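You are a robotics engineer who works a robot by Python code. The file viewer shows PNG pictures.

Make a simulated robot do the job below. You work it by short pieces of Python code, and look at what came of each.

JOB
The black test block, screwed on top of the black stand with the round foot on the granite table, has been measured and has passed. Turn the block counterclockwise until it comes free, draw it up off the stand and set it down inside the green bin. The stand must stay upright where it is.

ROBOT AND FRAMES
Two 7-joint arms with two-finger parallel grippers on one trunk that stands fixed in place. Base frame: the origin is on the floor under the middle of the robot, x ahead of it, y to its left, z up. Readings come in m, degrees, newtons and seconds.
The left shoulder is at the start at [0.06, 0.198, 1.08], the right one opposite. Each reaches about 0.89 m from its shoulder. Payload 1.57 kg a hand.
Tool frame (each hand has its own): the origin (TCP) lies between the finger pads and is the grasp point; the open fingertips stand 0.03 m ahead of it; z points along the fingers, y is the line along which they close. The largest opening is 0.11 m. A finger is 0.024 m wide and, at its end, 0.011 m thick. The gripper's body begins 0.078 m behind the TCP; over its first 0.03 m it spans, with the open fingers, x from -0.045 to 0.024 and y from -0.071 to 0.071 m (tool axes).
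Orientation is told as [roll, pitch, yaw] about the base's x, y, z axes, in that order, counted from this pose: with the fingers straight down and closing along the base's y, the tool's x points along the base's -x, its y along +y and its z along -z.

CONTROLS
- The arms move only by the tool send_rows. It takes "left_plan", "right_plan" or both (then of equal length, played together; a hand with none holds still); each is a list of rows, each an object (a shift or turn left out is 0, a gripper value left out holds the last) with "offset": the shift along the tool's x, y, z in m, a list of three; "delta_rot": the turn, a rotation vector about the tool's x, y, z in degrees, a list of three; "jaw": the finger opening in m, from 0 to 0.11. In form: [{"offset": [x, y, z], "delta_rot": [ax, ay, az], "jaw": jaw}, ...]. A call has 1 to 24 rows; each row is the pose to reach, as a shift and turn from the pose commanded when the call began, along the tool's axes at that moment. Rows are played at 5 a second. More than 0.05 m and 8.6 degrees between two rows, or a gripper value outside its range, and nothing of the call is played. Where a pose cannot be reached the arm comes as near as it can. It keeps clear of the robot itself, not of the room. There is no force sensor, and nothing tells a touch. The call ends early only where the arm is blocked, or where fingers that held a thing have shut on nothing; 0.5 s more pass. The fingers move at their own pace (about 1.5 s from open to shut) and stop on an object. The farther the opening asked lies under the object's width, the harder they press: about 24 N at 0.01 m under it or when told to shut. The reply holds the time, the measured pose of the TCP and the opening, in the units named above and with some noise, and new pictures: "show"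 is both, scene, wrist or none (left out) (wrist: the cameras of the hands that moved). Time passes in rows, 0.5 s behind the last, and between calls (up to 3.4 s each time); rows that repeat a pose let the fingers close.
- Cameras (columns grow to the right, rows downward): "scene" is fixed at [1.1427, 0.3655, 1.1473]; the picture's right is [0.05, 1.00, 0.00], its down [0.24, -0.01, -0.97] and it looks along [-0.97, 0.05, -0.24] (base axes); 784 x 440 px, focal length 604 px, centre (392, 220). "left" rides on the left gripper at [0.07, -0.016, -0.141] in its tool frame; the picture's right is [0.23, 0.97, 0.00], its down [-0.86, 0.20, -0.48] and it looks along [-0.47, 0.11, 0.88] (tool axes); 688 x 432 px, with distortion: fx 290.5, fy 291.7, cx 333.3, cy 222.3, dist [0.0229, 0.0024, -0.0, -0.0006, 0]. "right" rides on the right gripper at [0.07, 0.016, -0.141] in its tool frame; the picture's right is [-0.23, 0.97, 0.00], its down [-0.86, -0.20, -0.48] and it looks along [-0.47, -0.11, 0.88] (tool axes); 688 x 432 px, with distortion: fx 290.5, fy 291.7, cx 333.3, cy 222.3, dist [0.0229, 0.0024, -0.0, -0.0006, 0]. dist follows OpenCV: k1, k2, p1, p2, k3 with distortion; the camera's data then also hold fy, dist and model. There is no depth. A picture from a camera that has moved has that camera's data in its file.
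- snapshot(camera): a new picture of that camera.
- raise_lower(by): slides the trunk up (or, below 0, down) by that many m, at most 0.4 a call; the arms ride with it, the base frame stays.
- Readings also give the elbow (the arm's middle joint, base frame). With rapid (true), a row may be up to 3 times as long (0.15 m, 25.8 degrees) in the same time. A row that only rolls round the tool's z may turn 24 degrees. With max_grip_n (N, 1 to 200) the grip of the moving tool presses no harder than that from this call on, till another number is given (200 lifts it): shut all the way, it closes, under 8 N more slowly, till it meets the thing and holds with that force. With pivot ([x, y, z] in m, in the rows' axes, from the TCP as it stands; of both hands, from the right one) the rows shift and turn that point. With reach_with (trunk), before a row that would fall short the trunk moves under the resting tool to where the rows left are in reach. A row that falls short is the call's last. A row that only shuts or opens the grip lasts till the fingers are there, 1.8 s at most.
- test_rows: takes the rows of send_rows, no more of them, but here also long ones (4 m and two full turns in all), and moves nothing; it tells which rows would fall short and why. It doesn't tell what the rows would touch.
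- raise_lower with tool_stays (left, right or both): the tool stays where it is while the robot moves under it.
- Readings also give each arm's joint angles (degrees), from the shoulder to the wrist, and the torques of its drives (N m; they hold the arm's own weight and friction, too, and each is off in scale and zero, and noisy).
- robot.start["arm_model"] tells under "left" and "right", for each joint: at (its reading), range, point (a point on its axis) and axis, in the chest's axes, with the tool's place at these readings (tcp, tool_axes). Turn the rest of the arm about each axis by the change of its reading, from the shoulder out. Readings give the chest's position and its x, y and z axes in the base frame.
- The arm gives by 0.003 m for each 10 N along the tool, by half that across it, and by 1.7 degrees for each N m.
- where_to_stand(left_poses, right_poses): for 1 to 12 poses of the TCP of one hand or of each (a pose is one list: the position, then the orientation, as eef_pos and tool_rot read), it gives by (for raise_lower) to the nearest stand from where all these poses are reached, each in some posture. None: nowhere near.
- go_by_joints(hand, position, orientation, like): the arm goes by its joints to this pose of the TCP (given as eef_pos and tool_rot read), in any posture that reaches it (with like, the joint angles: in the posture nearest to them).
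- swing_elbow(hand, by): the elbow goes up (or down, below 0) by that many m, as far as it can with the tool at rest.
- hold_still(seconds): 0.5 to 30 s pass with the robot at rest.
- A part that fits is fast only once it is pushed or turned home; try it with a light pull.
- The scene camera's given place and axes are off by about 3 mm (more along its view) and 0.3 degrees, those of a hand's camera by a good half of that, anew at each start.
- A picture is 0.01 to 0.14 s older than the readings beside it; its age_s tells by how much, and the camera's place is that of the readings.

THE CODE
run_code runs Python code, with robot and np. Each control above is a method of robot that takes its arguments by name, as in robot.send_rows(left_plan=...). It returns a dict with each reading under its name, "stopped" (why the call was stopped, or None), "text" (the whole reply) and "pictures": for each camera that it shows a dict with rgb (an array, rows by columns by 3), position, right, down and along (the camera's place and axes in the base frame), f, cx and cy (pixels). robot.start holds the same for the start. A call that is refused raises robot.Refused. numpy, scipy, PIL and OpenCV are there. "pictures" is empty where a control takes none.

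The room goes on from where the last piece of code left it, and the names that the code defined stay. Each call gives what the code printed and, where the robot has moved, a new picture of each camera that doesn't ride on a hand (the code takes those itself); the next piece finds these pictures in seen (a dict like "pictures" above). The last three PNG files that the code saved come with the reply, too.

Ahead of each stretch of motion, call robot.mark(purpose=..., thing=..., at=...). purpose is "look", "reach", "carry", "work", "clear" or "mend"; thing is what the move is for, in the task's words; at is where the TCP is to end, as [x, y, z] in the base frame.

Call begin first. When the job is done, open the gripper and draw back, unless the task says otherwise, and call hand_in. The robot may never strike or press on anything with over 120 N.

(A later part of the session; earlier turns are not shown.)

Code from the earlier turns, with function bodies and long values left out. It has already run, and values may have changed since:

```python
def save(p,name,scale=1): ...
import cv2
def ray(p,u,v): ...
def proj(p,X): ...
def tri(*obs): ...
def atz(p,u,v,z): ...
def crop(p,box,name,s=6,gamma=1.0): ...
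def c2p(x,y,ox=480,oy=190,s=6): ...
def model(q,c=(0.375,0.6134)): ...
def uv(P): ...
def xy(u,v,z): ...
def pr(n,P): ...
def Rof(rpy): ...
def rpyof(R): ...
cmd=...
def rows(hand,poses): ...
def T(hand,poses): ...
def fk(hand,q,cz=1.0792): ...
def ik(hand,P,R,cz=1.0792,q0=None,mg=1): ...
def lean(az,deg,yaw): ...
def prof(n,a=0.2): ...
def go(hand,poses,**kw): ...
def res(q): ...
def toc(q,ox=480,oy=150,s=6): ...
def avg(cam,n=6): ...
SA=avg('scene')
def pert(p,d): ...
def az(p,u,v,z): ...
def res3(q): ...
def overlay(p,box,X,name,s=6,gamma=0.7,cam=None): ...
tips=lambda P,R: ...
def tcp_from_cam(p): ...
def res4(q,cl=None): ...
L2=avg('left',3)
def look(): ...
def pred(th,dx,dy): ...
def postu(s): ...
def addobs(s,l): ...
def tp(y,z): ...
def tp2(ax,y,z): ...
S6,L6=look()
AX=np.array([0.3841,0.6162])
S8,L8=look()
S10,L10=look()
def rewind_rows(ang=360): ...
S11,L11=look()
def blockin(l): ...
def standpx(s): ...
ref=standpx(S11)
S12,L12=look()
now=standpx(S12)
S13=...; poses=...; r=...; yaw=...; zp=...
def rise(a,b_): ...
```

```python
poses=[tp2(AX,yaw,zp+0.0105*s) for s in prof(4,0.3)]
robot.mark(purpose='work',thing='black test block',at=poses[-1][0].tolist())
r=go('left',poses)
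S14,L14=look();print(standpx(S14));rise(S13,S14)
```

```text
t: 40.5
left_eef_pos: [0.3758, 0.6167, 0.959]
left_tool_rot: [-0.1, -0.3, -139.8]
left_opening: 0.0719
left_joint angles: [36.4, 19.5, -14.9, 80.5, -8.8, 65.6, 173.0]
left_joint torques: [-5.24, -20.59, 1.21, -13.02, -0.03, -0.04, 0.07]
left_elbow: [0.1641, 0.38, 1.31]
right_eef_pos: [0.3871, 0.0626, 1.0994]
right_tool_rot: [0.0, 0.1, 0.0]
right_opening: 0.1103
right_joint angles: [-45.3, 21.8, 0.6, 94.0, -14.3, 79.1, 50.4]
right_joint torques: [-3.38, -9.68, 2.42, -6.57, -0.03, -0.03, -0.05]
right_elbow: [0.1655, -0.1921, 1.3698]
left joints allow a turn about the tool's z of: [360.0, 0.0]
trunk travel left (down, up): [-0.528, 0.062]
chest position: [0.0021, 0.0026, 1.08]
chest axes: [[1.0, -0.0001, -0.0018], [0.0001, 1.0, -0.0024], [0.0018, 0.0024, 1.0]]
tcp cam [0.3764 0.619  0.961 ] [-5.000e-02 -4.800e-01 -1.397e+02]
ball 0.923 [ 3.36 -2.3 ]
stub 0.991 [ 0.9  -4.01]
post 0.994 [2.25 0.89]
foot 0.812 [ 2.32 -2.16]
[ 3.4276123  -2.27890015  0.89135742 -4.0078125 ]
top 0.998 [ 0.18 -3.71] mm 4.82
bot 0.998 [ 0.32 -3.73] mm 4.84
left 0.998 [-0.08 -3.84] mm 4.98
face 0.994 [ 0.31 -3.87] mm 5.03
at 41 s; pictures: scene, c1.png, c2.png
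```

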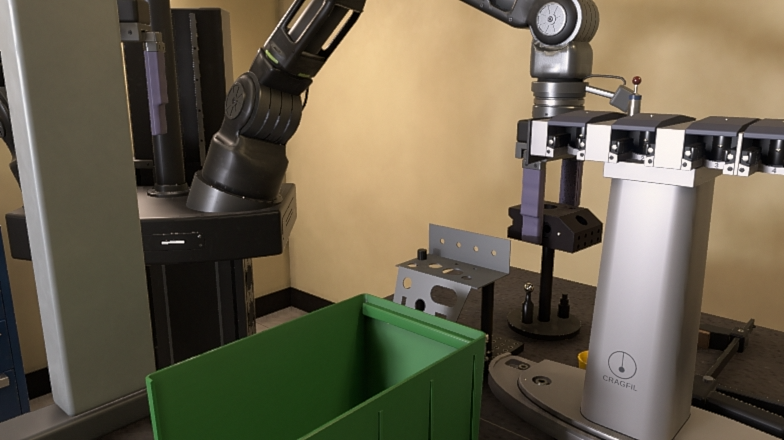

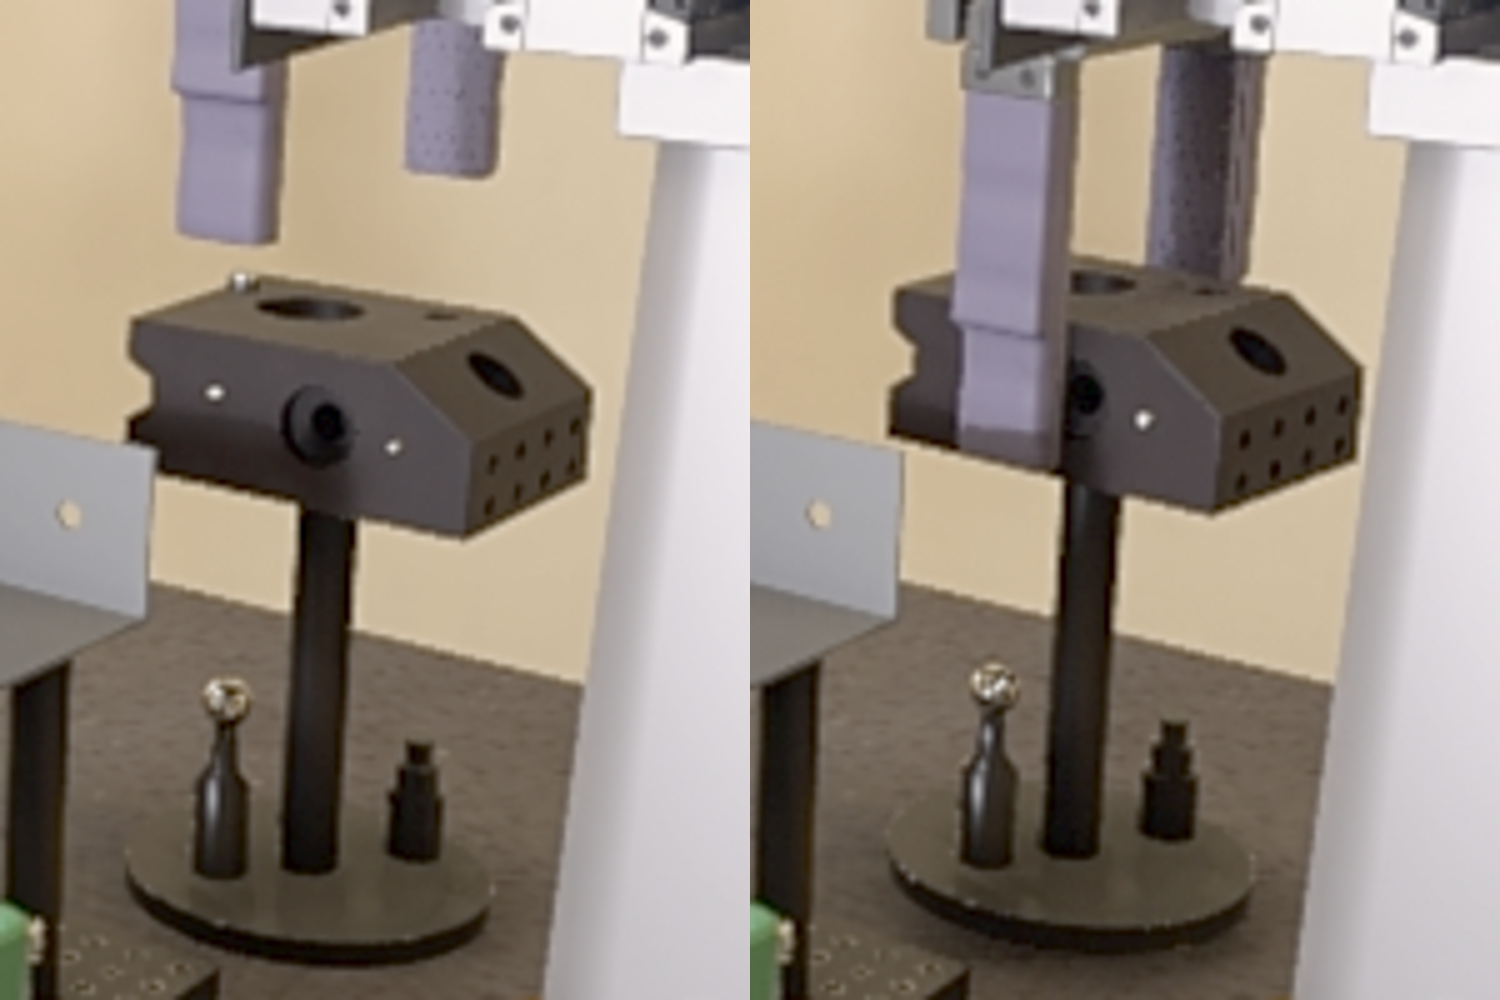

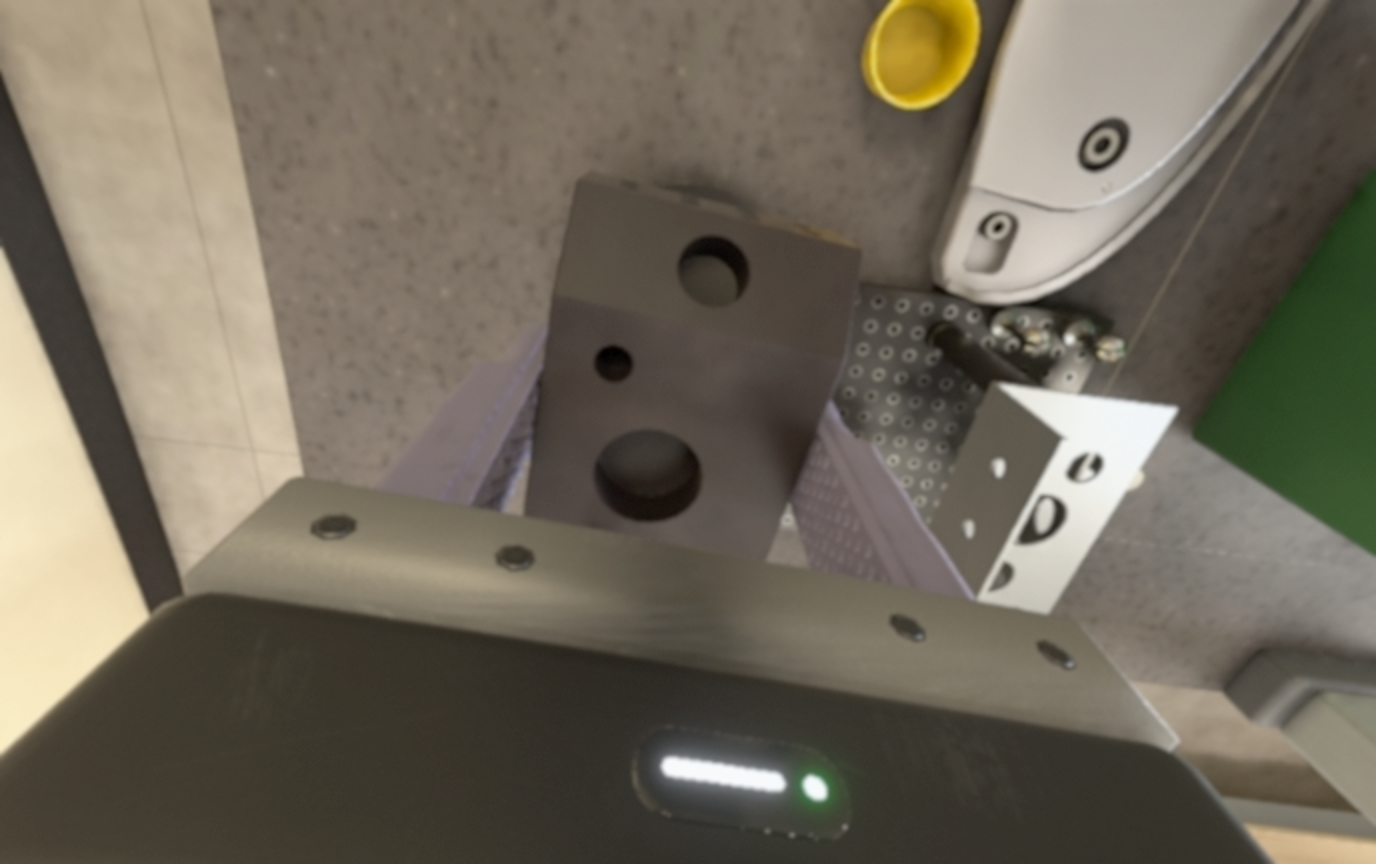

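```python
zg=0.9542
poses=[tp2(AX,yaw,z) for z in (0.9595,0.956,zg)]
poses.append((poses[-1][0],poses[-1][1],0.105))
robot.mark(purpose='work',thing='black test block',at=poses[-1][0].tolist())
r=go('left',poses)
s=avg('scene',3);now=standpx(s);print(now);rise(S13,s)
assert r['stopped'] is None and np.abs(now-ref).max()<1.2 and r['left_opening']>0.1
t=robot.test_rows(left_plan=rewind_rows())['text'];assert t.startswith('every'),t
robot.mark(purpose='reach',thing='black test block',at=cmd['left'][0].tolist())
r=robot.send_rows(left_plan=rewind_rows());print(r['text'],r['stopped']);yaw-=360
S15,L15=look();blockin(L15);now=standpx(S15);print(now)
assert r['stopped'] is None and np.abs(now-ref).max()<1.2 and abs(r['left_opening']-0.072)<0.002
zp=zg-0.0018
robot.mark(purpose='work',thing='black test block',at=tp2(AX,yaw+185,zp)[0].tolist())
poses=[tp2(AX,yaw+1,zp)]+[tp2(AX,yaw+1+184*s,zp+0.0003*s) for s in prof(23,0.05)]
r=go('left',poses);yaw+=185;zp+=0.0003
S16,L16=look();now=standpx(S16);print(now)
def rise45(a,b_):
    A=a['rgb'].mean(2).astype(np.float32);B=b_['rgb'].mean(2).astype(np.float32)
    for n,b in dict(top=(580,210,598,230),bot=(556,248,596,263),left=(497,212,520,230)).items():
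        W=np.array([[1,0,b[0]],[0,1,b[1]]],np.float32)
        cc,W=cv2.findTransformECC(A[b[1]:b[3],b[0]:b[2]],B,W,cv2.MOTION_TRANSLATION,(3,50,1e-5),None,3);d=W[:,2]-b[:2];print(n,round(cc,3),d.round(2),'mm',round(-d[1]/0.77,2))
rise45(S6,S12);rise45(S12,S16)
```

```text
t: 42.3
left_eef_pos: [0.376, 0.6172, 0.9553]
left_tool_rot: [-0.1, -0.2, -139.8]
left_opening: 0.1051
left_joint angles: [36.5, 19.9, -15.1, 80.8, -8.6, 64.8, 172.8]
left_joint torques: [-4.16, -14.51, 0.45, -8.15, -0.06, 0.0, 0.05]
left_elbow: [0.167, 0.3793, 1.3088]
right_eef_pos: [0.3869, 0.0622, 1.0991]
right_tool_rot: [0.0, 0.1, 0.0]
right_opening: 0.1103
right_joint angles: [-45.3, 22.0, 0.5, 93.9, -14.3, 79.1, 50.5]
right_joint torques: [-3.24, -10.11, 2.48, -6.89, -0.04, -0.01, -0.06]
right_elbow: [0.164, -0.1926, 1.3729]
left joints allow a turn about the tool's z of: [360.0, 0.0]
trunk travel left (down, up): [-0.528, 0.062]
chest position: [0.0012, 0.0011, 1.0796]
chest axes: [[1.0, -0.0001, -0.0012], [0.0001, 1.0, -0.0015], [0.0012, 0.0015, 1.0]]
[ 4.1104126   1.14474487  1.53015137 -0.45697021]
top 0.997 [0.58 0.17] mm -0.23
bot 0.999 [0.67 0.01] mm -0.01
left 0.826 [-0.77 -0.01] mm 0.02
face 0.99 [ 0.82 -0.29] mm 0.37
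t: 48.1
left_eef_pos: [0.3765, 0.6179, 0.9545]
left_tool_rot: [0.0, -0.3, -139.9]
left_opening: 0.0719
left_joint angles: [80.1, 24.6, 44.2, 80.5, -34.2, 70.7, -171.9]
left_joint torques: [-4.35, -15.01, 4.48, -7.26, 0.21, -0.55, 0.07]
left_elbow: [0.1097, 0.4269, 1.2821]
right_eef_pos: [0.3867, 0.0622, 1.0993]
right_tool_rot: [0.0, 0.1, 0.0]
right_opening: 0.1103
right_joint angles: [-45.3, 22.1, 0.5, 93.9, -14.3, 79.0, 50.4]
right_joint torques: [-3.24, -9.88, 2.38, -6.87, -0.03, -0.04, -0.07]
right_elbow: [0.164, -0.1926, 1.3729]
left joints allow a turn about the tool's z of: [0.0, -360.0]
trunk travel left (down, up): [-0.528, 0.062]
chest position: [0.0007, 0.0011, 1.0801]
chest axes: [[1.0, 0.0001, -0.0008], [-0.0001, 1.0, -0.0015], [0.0008, 0.0015, 1.0]] None
tcp cam [0.3761 0.6197 0.9551] [ 1.000e-01 -3.700e-01 -1.399e+02]
ball 0.971 [4.   1.19]
stub 0.993 [ 1.57 -0.45]
post 0.995 [3.08 1.07]
foot 0.954 [3.12 0.51]
small 0.997 [ 0.19 -1.46]
big 0.998 [ 0.49 -0.98]
[ 4.07641602  1.15689087  1.57232666 -0.46188354]
t: 53.2
left_eef_pos: [0.389, 0.6145, 0.9549]
left_tool_rot: [0.0, -0.2, 45.1]
left_opening: 0.0719
left_joint angles: [59.2, 21.1, 17.0, 79.4, -22.2, 67.2, 7.2]
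left_joint torques: [-4.33, -12.68, 2.36, -5.41, 0.67, 0.87, 0.1]
left_elbow: [0.1415, 0.4039, 1.2972]
right_eef_pos: [0.3868, 0.0622, 1.0993]
right_tool_rot: [0.0, 0.1, 0.0]
right_opening: 0.1103
right_joint angles: [-45.3, 22.0, 0.5, 93.9, -14.3, 79.1, 50.4]
right_joint torques: [-3.07, -9.51, 2.36, -6.88, -0.07, -0.06, -0.07]
right_elbow: [0.1657, -0.192, 1.3734]
left joints allow a turn about the tool's z of: [190.0, -170.0]
trunk travel left (down, up): [-0.528, 0.062]
chest position: [0.0011, 0.0012, 1.0794]
chest axes: [[1.0, 0.0001, -0.0011], [-0.0001, 1.0, -0.0016], [0.0011, 0.0016, 1.0]]
tcp cam [0.3908 0.6156 0.9555] [-0.07 -0.18 45.06]
ball 0.965 [4.04 1.09]
stub 0.994 [ 1.49 -0.45]
post 0.995 [3.03 1.07]
foot 0.954 [2.91 0.48]
[ 4.11328125  1.10348511  1.48718262 -0.45050049]
top 0.999 [-0.19 -1.15] mm 1.49
bot 0.999 [ 0.16 -1.13] mm 1.46
left 0.999 [-0.13 -0.94] mm 1.22
top 0.998 [ 0.66 -0.61] mm 0.79
bot 0.995 [-0.02 -0.74] mm 0.96
left 0.998 [ 0.04 -1.13] mm 1.46
at 53 s; pictures: scene, c1.png, c2.png
```

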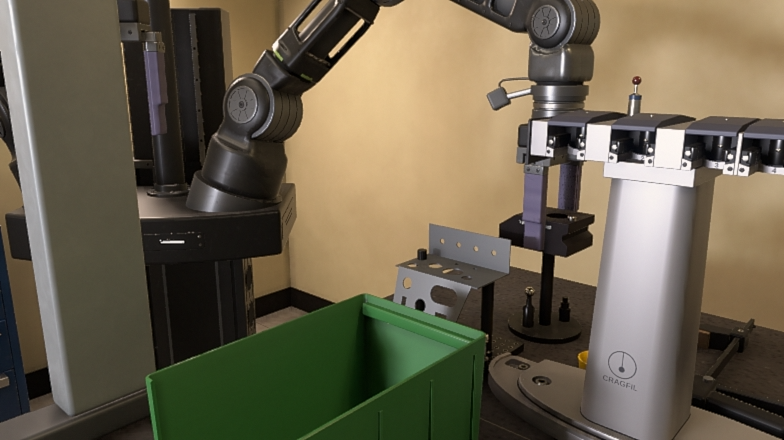

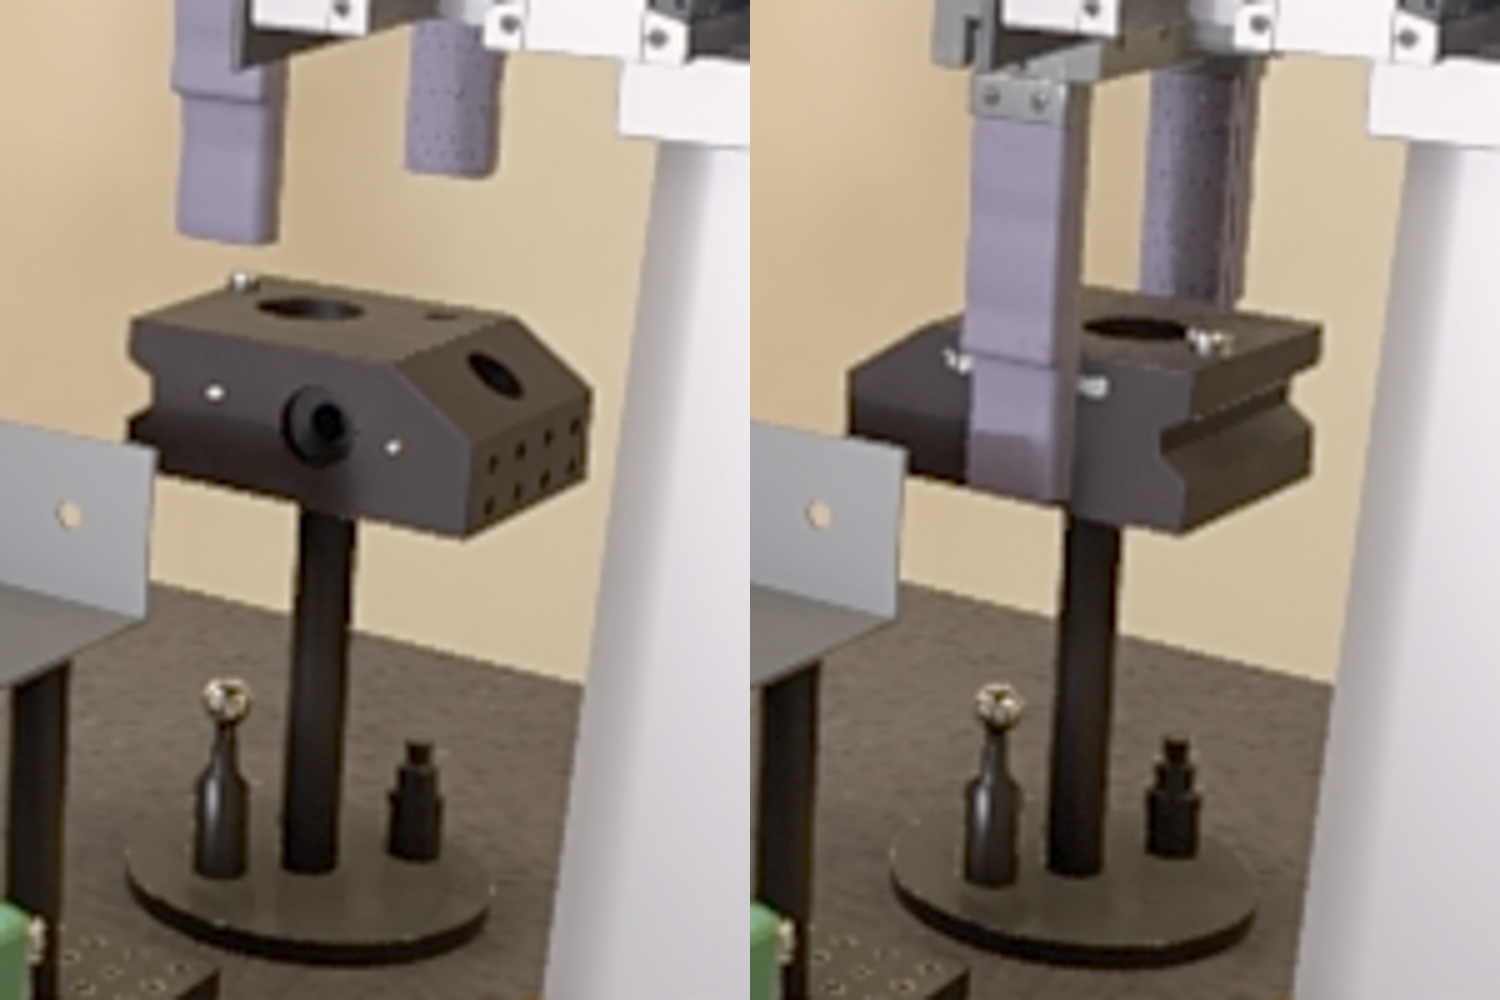

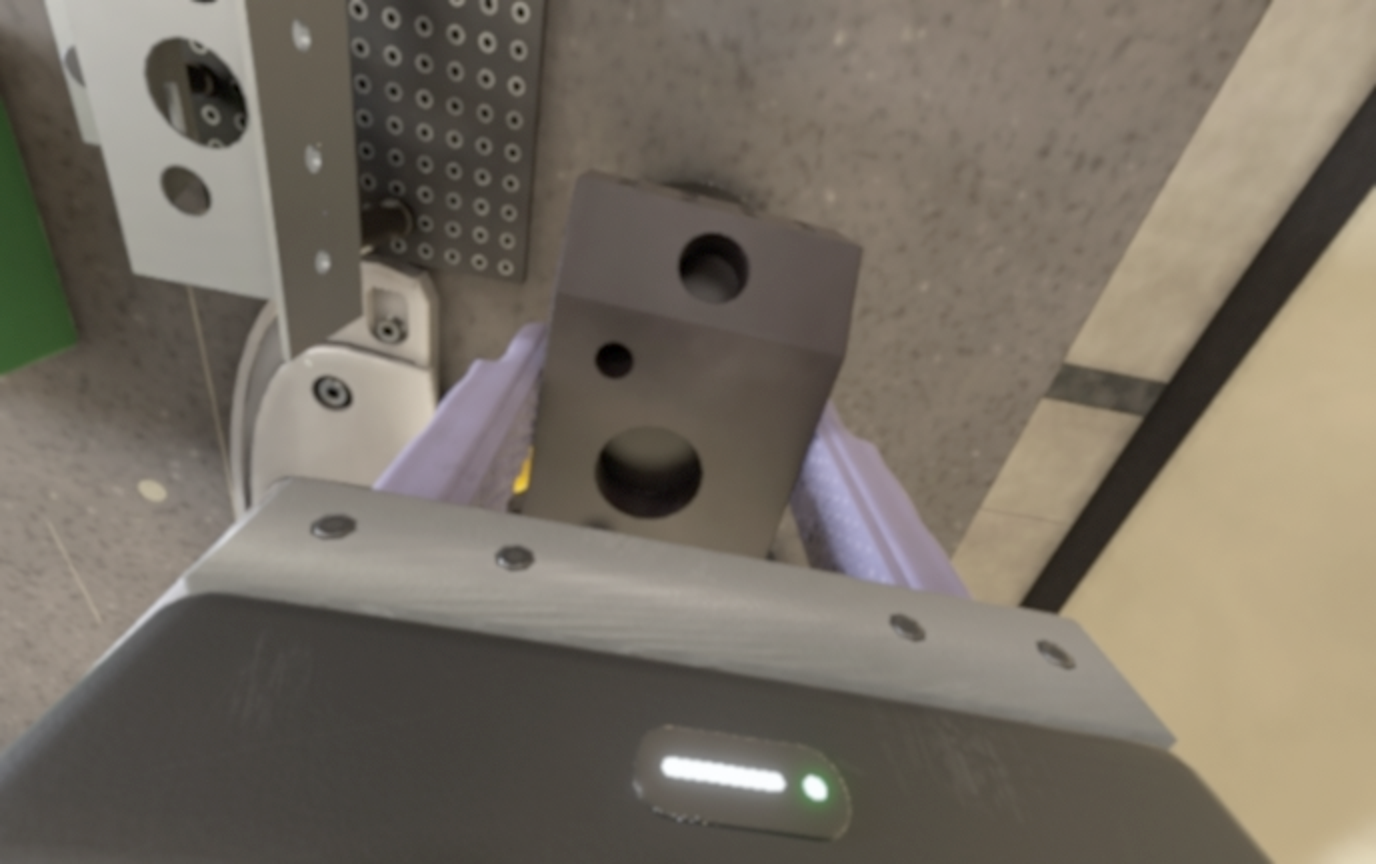

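```python
e=np.array([0.0036,0.0062,0])
AX0=(cmd['left'][0]+cmd['left'][1]@e)[:2];AX=np.array([0.3841,0.6164])
poses=[tp2(AX0+(AX-AX0)*s,yaw+175*s,zp+0.0005*s) for s in prof(22,0.05)]
robot.mark(purpose='work',thing='black test block',at=poses[-1][0].tolist())
r=go('left',poses);yaw+=175;zp+=0.0005
S17,L17=look();print(standpx(S17));blockin(L17);rise(S15,S17)
```

```text
t: 57.9
left_eef_pos: [0.3771, 0.617, 0.9565]
left_tool_rot: [0.1, -0.1, -139.8]
left_opening: 0.0719
left_joint angles: [37.0, 19.8, -14.6, 80.5, -8.7, 65.0, 172.7]
left_joint torques: [-3.43, -11.6, 0.11, -6.61, 0.17, -0.25, 0.08]
left_elbow: [0.1616, 0.3778, 1.3086]
right_eef_pos: [0.3868, 0.0622, 1.0992]
right_tool_rot: [0.0, 0.1, 0.0]
right_opening: 0.1103
right_joint angles: [-45.3, 22.1, 0.6, 93.8, -14.3, 79.2, 50.5]
right_joint torques: [-3.18, -9.9, 2.5, -6.86, -0.02, 0.02, -0.02]
right_elbow: [0.1662, -0.1899, 1.3722]
left joints allow a turn about the tool's z of: [360.0, 0.0]
trunk travel left (down, up): [-0.528, 0.062]
chest position: [0.0009, 0.0007, 1.0792]
chest axes: [[1.0, 0.0001, -0.0009], [-0.0001, 1.0, -0.0011], [0.0009, 0.0011, 1.0]]
tcp cam [0.3758 0.6187 0.9567] [ 1.000e-02 -2.800e-01 -1.399e+02]
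ball 0.978 [4.05 1.06]
stub 0.994 [ 1.44 -0.48]
post 0.996 [2.95 1.05]
foot 0.957 [2.88 0.47]
[ 4.04992676  0.9503479   1.43780518 -0.46932983]
small 0.997 [ 0.26 -1.67]
big 0.997 [ 0.46 -1.  ]
top 0.999 [-0.11 -0.89] mm 1.16
bot 0.999 [ 0.19 -1.  ] mm 1.29
left 0.999 [-0.1  -0.96] mm 1.25
face 0.995 [-0.4  -0.92] mm 1.19
at 58 s; pictures: scene, c1.png, c2.png
```

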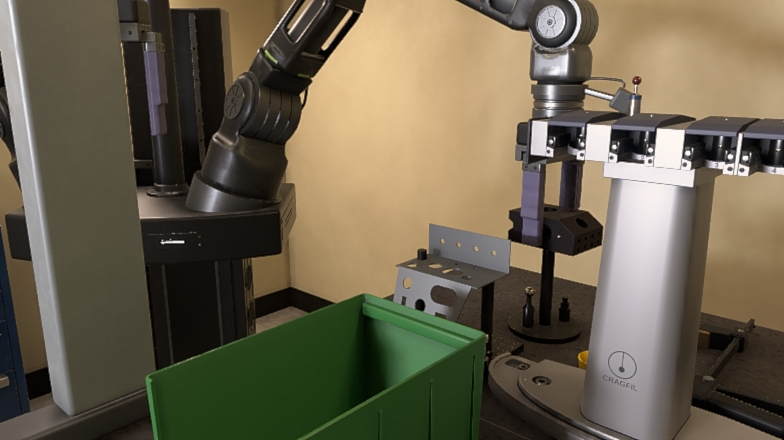

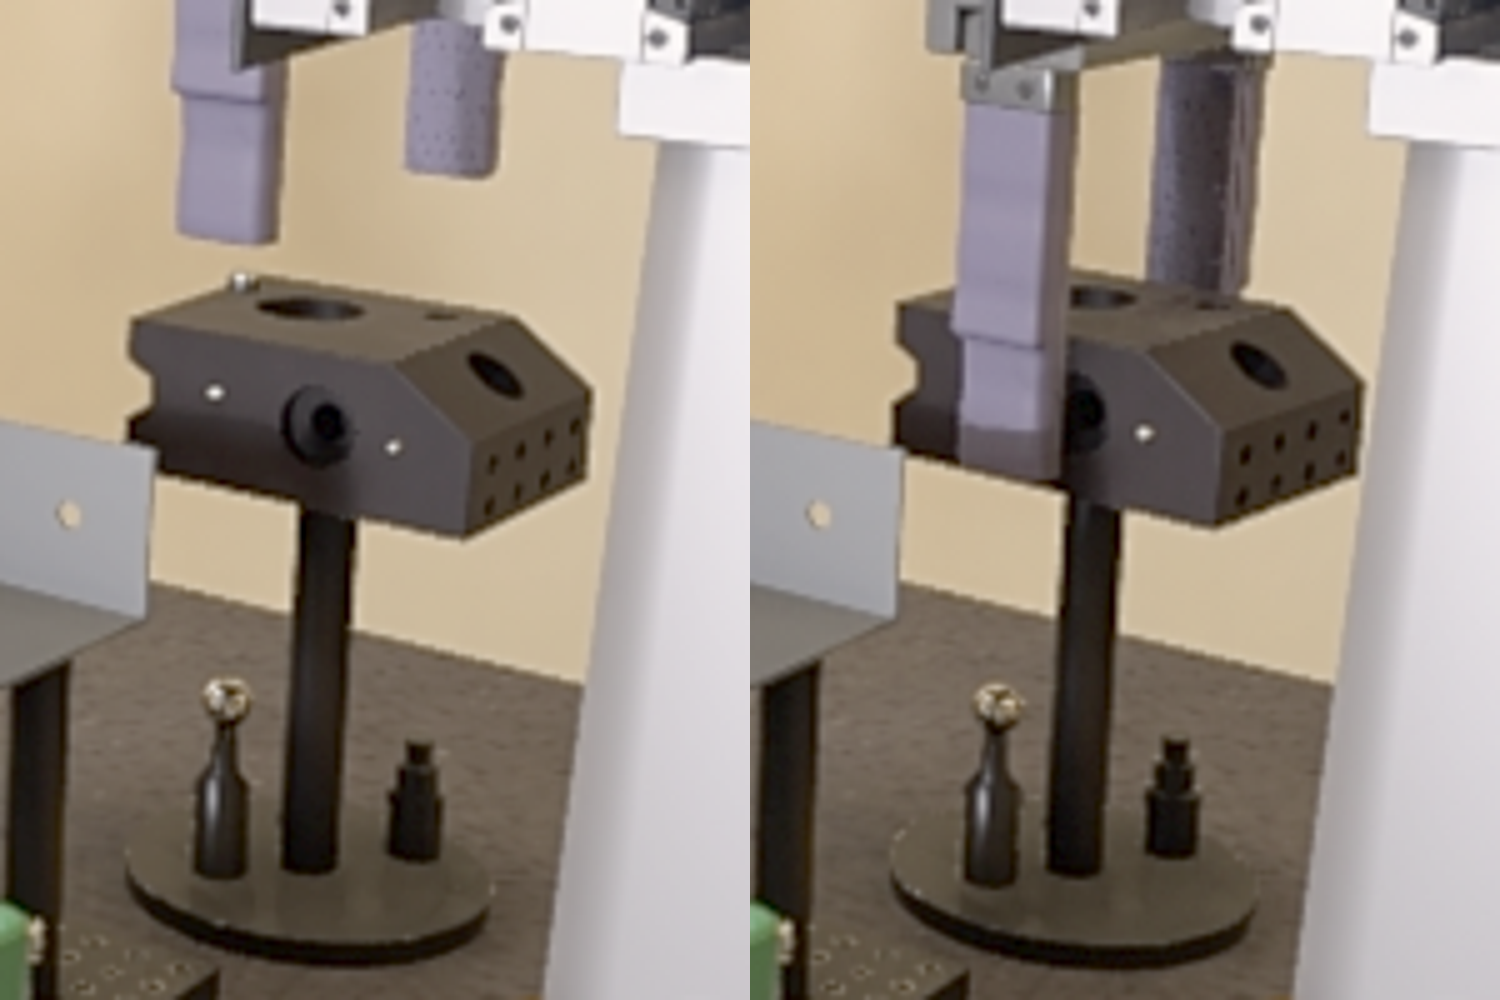

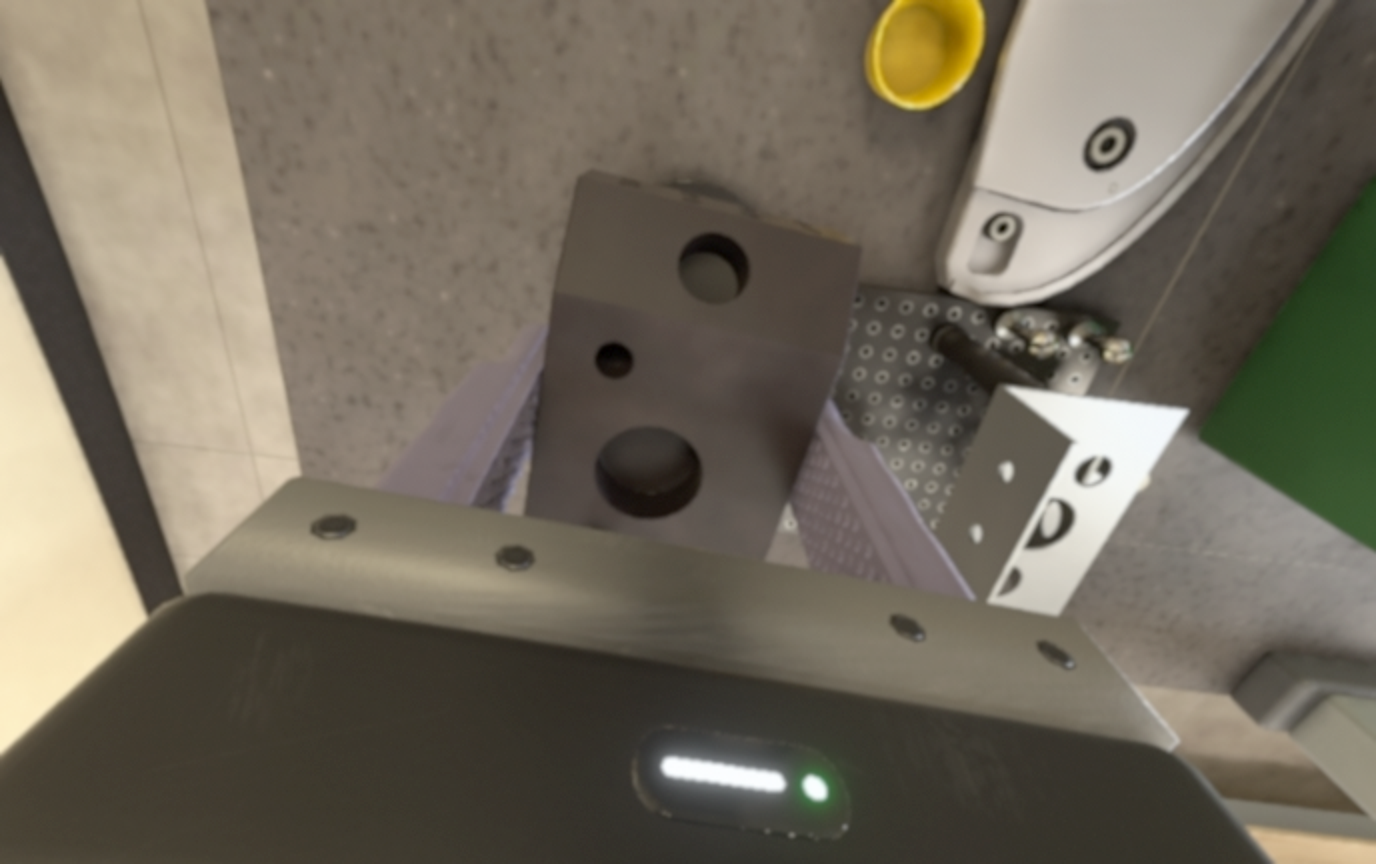

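```python
def regrip_half(zg):
    global yaw,zp
    poses=[tp2(AX,yaw,zg)];poses.append((poses[-1][0],poses[-1][1],0.105))
    s0=avg('scene',3)
    robot.mark(purpose='reach',thing='black test block',at=poses[-1][0].tolist())
    r=go('left',poses)
    s=avg('scene',3);now=standpx(s);print(now);rise(s0,s)
    d=np.abs(s['rgb'][215:258,585:603].astype(float)-s0['rgb'][215:258,585:603]).mean();print('diff',d)
    assert r['stopped'] is None and np.abs(now-ref).max()<1.3 and r['left_opening']>0.1 and d<8
    t=robot.test_rows(left_plan=rewind_rows())['text'];assert t.startswith('every'),t
    r=robot.send_rows(left_plan=rewind_rows());print(r['left_eef_pos'],r['left_opening'],r['stopped']);yaw-=360
    sa,la=look();blockin(la);now=standpx(sa);print(now)
    assert r['stopped'] is None and np.abs(now-ref).max()<1.3 and abs(r['left_opening']-0.072)<0.002
    zp=zg-0.0016
    robot.mark(purpose='work',thing='black test block',at=tp2(AX,yaw+185,zp)[0].tolist())
    poses=[tp2(AX,yaw+1,zp)]+[tp2(AX,yaw+1+184*s,zp+0.0004*s) for s in prof(23,0.05)]
    r=go('left',poses);yaw+=185;zp+=0.0004
    sb,lb=look();print(standpx(sb));blockin(lb)
    return sa,la,sb,lb
S18,L18,S19,L19=regrip_half(0.9556)
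rise45(S16,S19)
```

```text
t: 59.0
left_eef_pos: [0.3771, 0.6169, 0.9569]
left_tool_rot: [0.1, -0.2, -139.7]
left_opening: 0.1053
left_joint angles: [36.9, 19.7, -14.6, 80.6, -8.7, 65.2, 172.7]
left_joint torques: [-3.65, -14.49, 0.66, -8.35, -0.08, 0.05, 0.03]
left_elbow: [0.1616, 0.3778, 1.3086]
right_eef_pos: [0.3869, 0.0622, 1.0993]
right_tool_rot: [0.0, 0.1, 0.0]
right_opening: 0.1103
right_joint angles: [-45.3, 22.0, 0.6, 93.8, -14.3, 79.2, 50.5]
right_joint torques: [-3.4, -9.92, 2.31, -6.77, -0.05, -0.03, -0.04]
right_elbow: [0.1614, -0.1913, 1.3734]
left joints allow a turn about the tool's z of: [360.0, 0.0]
trunk travel left (down, up): [-0.528, 0.062]
chest position: [0.0012, 0.0011, 1.0792]
chest axes: [[1.0, 0.0, -0.0012], [0.0, 1.0, -0.0015], [0.0012, 0.0015, 1.0]]
[ 4.04193115  0.95291138  1.43139648 -0.46795654]
top 0.998 [0.16 0.22] mm -0.29
bot 0.998 [ 0.35 -0.06] mm 0.08
left 0.853 [-1.1  -0.07] mm 0.09
face 0.995 [ 0.27 -0.26] mm 0.34
diff 0.7773471145564169
[0.3762, 0.6179, 0.9557] 0.072 None
tcp cam [0.3762 0.6199 0.9567] [ 1.2000e-01 -1.1000e-01 -1.3975e+02]
ball 0.979 [4.03 1.  ]
stub 0.995 [ 1.44 -0.49]
post 0.995 [2.99 1.02]
foot 0.958 [2.66 0.46]
small 0.998 [-0.12  0.26]
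big 0.998 [0.09 0.56]
[ 4.07458496  0.96524048  1.4276123  -0.4833374 ]
t: 70.8
left_eef_pos: [0.3899, 0.6132, 0.9552]
left_tool_rot: [0.0, 0.0, 45.5]
left_opening: 0.072
left_joint angles: [60.1, 21.2, 18.2, 79.3, -22.6, 67.6, 7.9]
left_joint torques: [-4.31, -17.23, 2.25, -8.2, -0.09, -0.23, 0.09]
left_elbow: [0.1402, 0.4028, 1.2962]
right_eef_pos: [0.3869, 0.0625, 1.0993]
right_tool_rot: [0.0, 0.1, 0.0]
right_opening: 0.1103
right_joint angles: [-45.3, 22.0, 0.6, 93.9, -14.3, 79.1, 50.5]
right_joint torques: [-3.21, -10.14, 2.43, -6.38, -0.07, -0.09, -0.04]
right_elbow: [0.1614, -0.1913, 1.3734]
left joints allow a turn about the tool's z of: [190.0, -170.0]
trunk travel left (down, up): [-0.528, 0.062]
chest position: [0.0012, 0.0014, 1.0796]
chest axes: [[1.0, 0.0, -0.0012], [0.0, 1.0, -0.0017], [0.0012, 0.0017, 1.0]]
tcp cam [0.3901 0.6158 0.9567] [-1.000e-02 -9.000e-02  4.547e+01]
ball 0.971 [4.03 1.09]
stub 0.995 [ 1.42 -0.49]
post 0.995 [2.95 1.01]
foot 0.957 [2.79 0.45]
[ 4.06323242  0.96670532  1.42999268 -0.48156738]
small 0.976 [ 0.21 -0.12]
big 0.951 [0.33 0.46]
top 0.999 [ 0.16 -0.58] mm 0.76
bot 0.998 [ 0.83 -0.49] mm 0.63
left 0.999 [ 0.2  -0.14] mm 0.18
at 71 s; pictures: scene, c1.png, c2.png
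```

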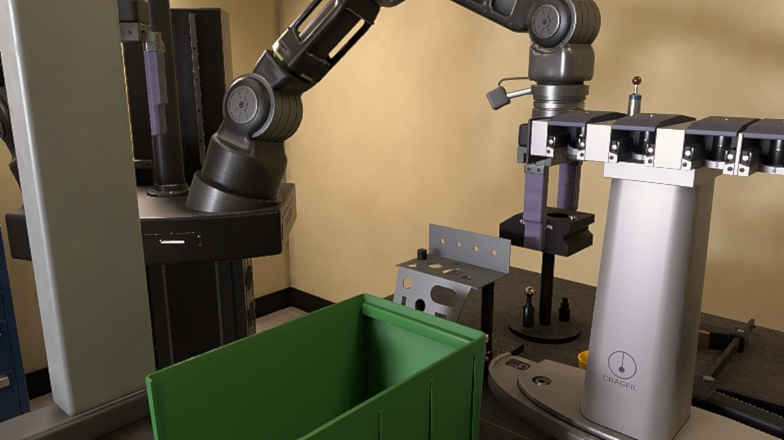

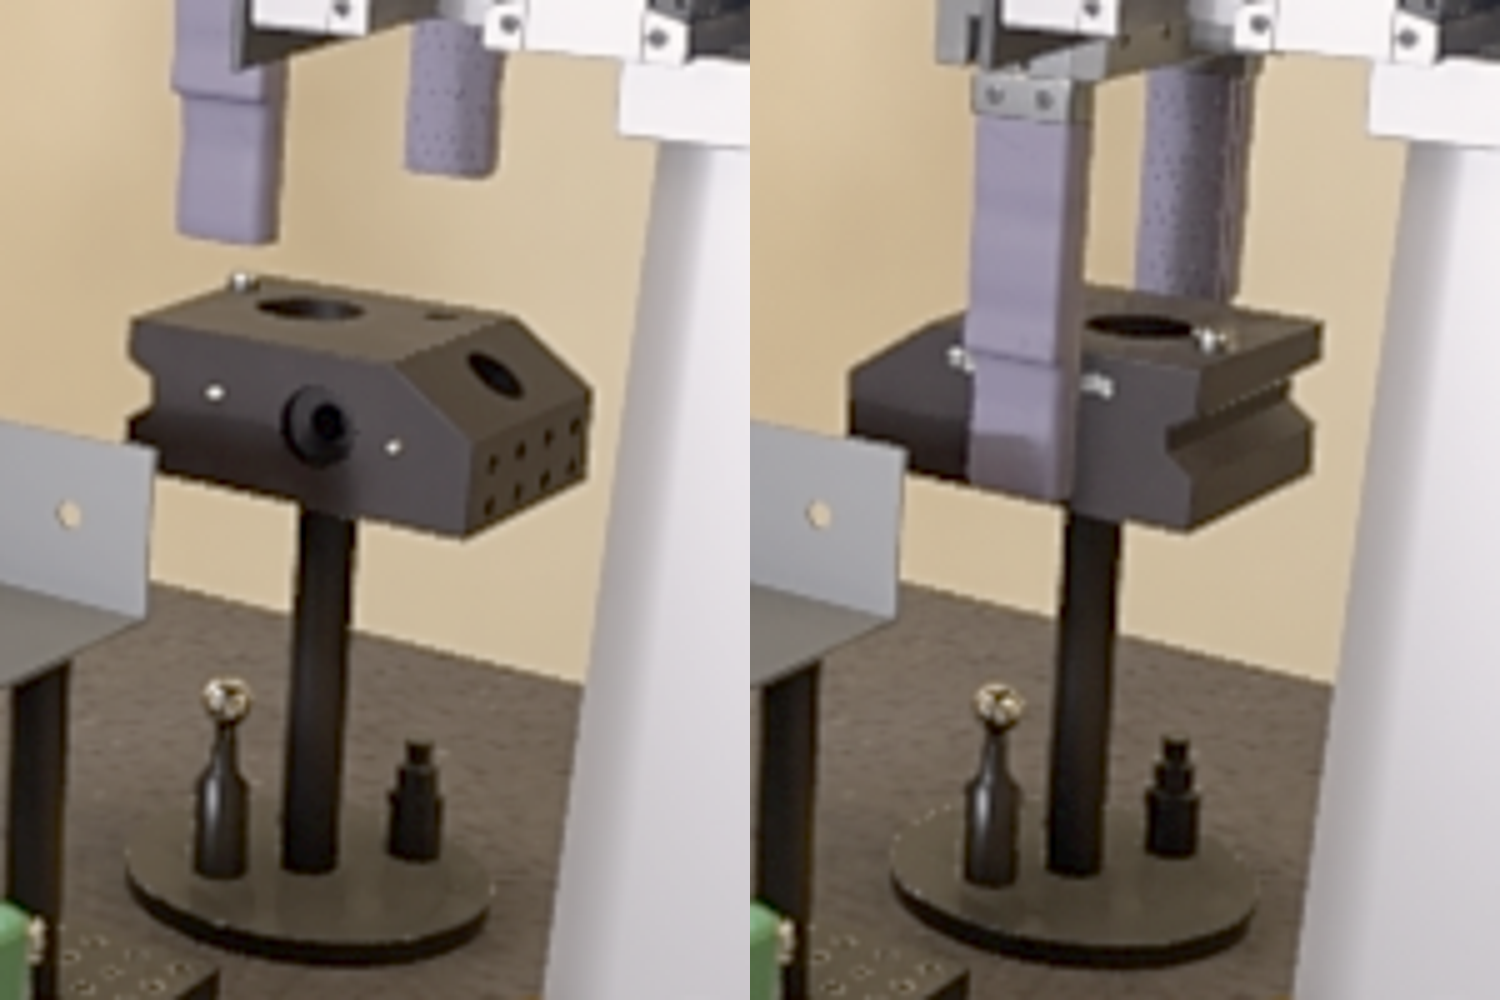

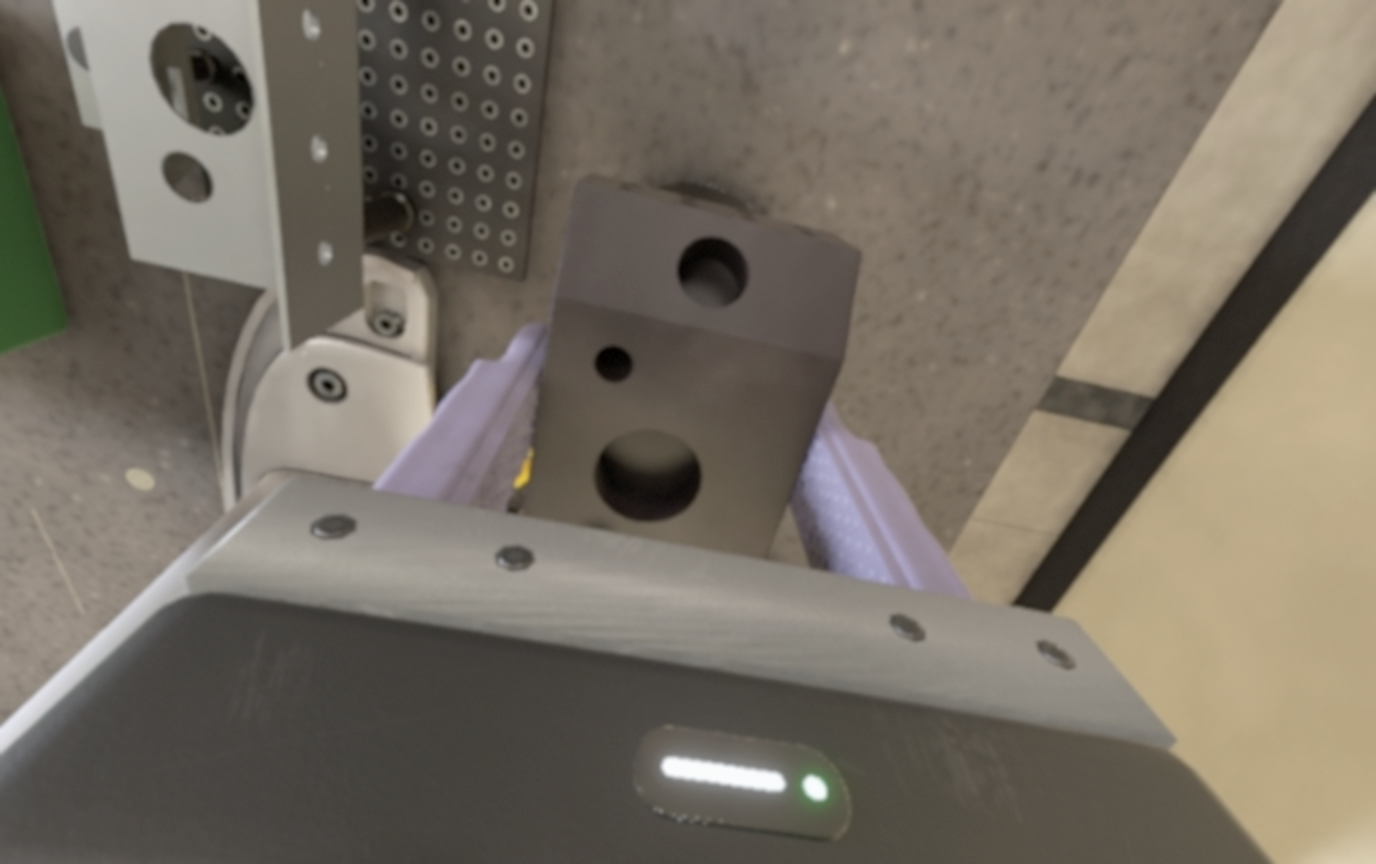

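```python
poses=[tp2(AX,yaw,zp+0.010*s) for s in prof(4,0.3)]
robot.mark(purpose='work',thing='black test block',at=poses[-1][0].tolist())
r=go('left',poses)
S20,L20=look();print(standpx(S20))
```

```text
t: 72.6
left_eef_pos: [0.3893, 0.6153, 0.9652]
left_tool_rot: [0.0, 0.1, 45.2]
left_opening: 0.072
left_joint angles: [59.8, 20.5, 18.1, 78.6, -22.2, 68.9, 7.5]
left_joint torques: [-4.49, -18.64, 3.02, -9.52, -0.07, -0.05, 0.03]
left_elbow: [0.1434, 0.4059, 1.3018]
right_eef_pos: [0.387, 0.0624, 1.0992]
right_tool_rot: [0.0, 0.1, 0.0]
right_opening: 0.1103
right_joint angles: [-45.3, 21.9, 0.6, 94.0, -14.3, 79.1, 50.4]
right_joint torques: [-3.37, -9.73, 2.42, -6.87, -0.01, -0.02, -0.05]
right_elbow: [0.1614, -0.1913, 1.3734]
left joints allow a turn about the tool's z of: [190.0, -170.0]
trunk travel left (down, up): [-0.528, 0.062]
chest position: [0.0015, 0.0016, 1.0795]
chest axes: [[1.0, 0.0, -0.0015], [0.0, 1.0, -0.002], [0.0015, 0.002, 1.0]]
tcp cam [0.3895 0.6148 0.9663] [6.000e-02 3.000e-02 4.538e+01]
ball 0.971 [4.04 1.11]
stub 0.995 [ 1.4  -0.49]
post 0.995 [2.94 1.03]
foot 0.958 [2.84 0.44]
[ 4.08557129  0.98425293  1.39898682 -0.49353027]
at 73 s; pictures: scene, c1.png, c2.png
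```

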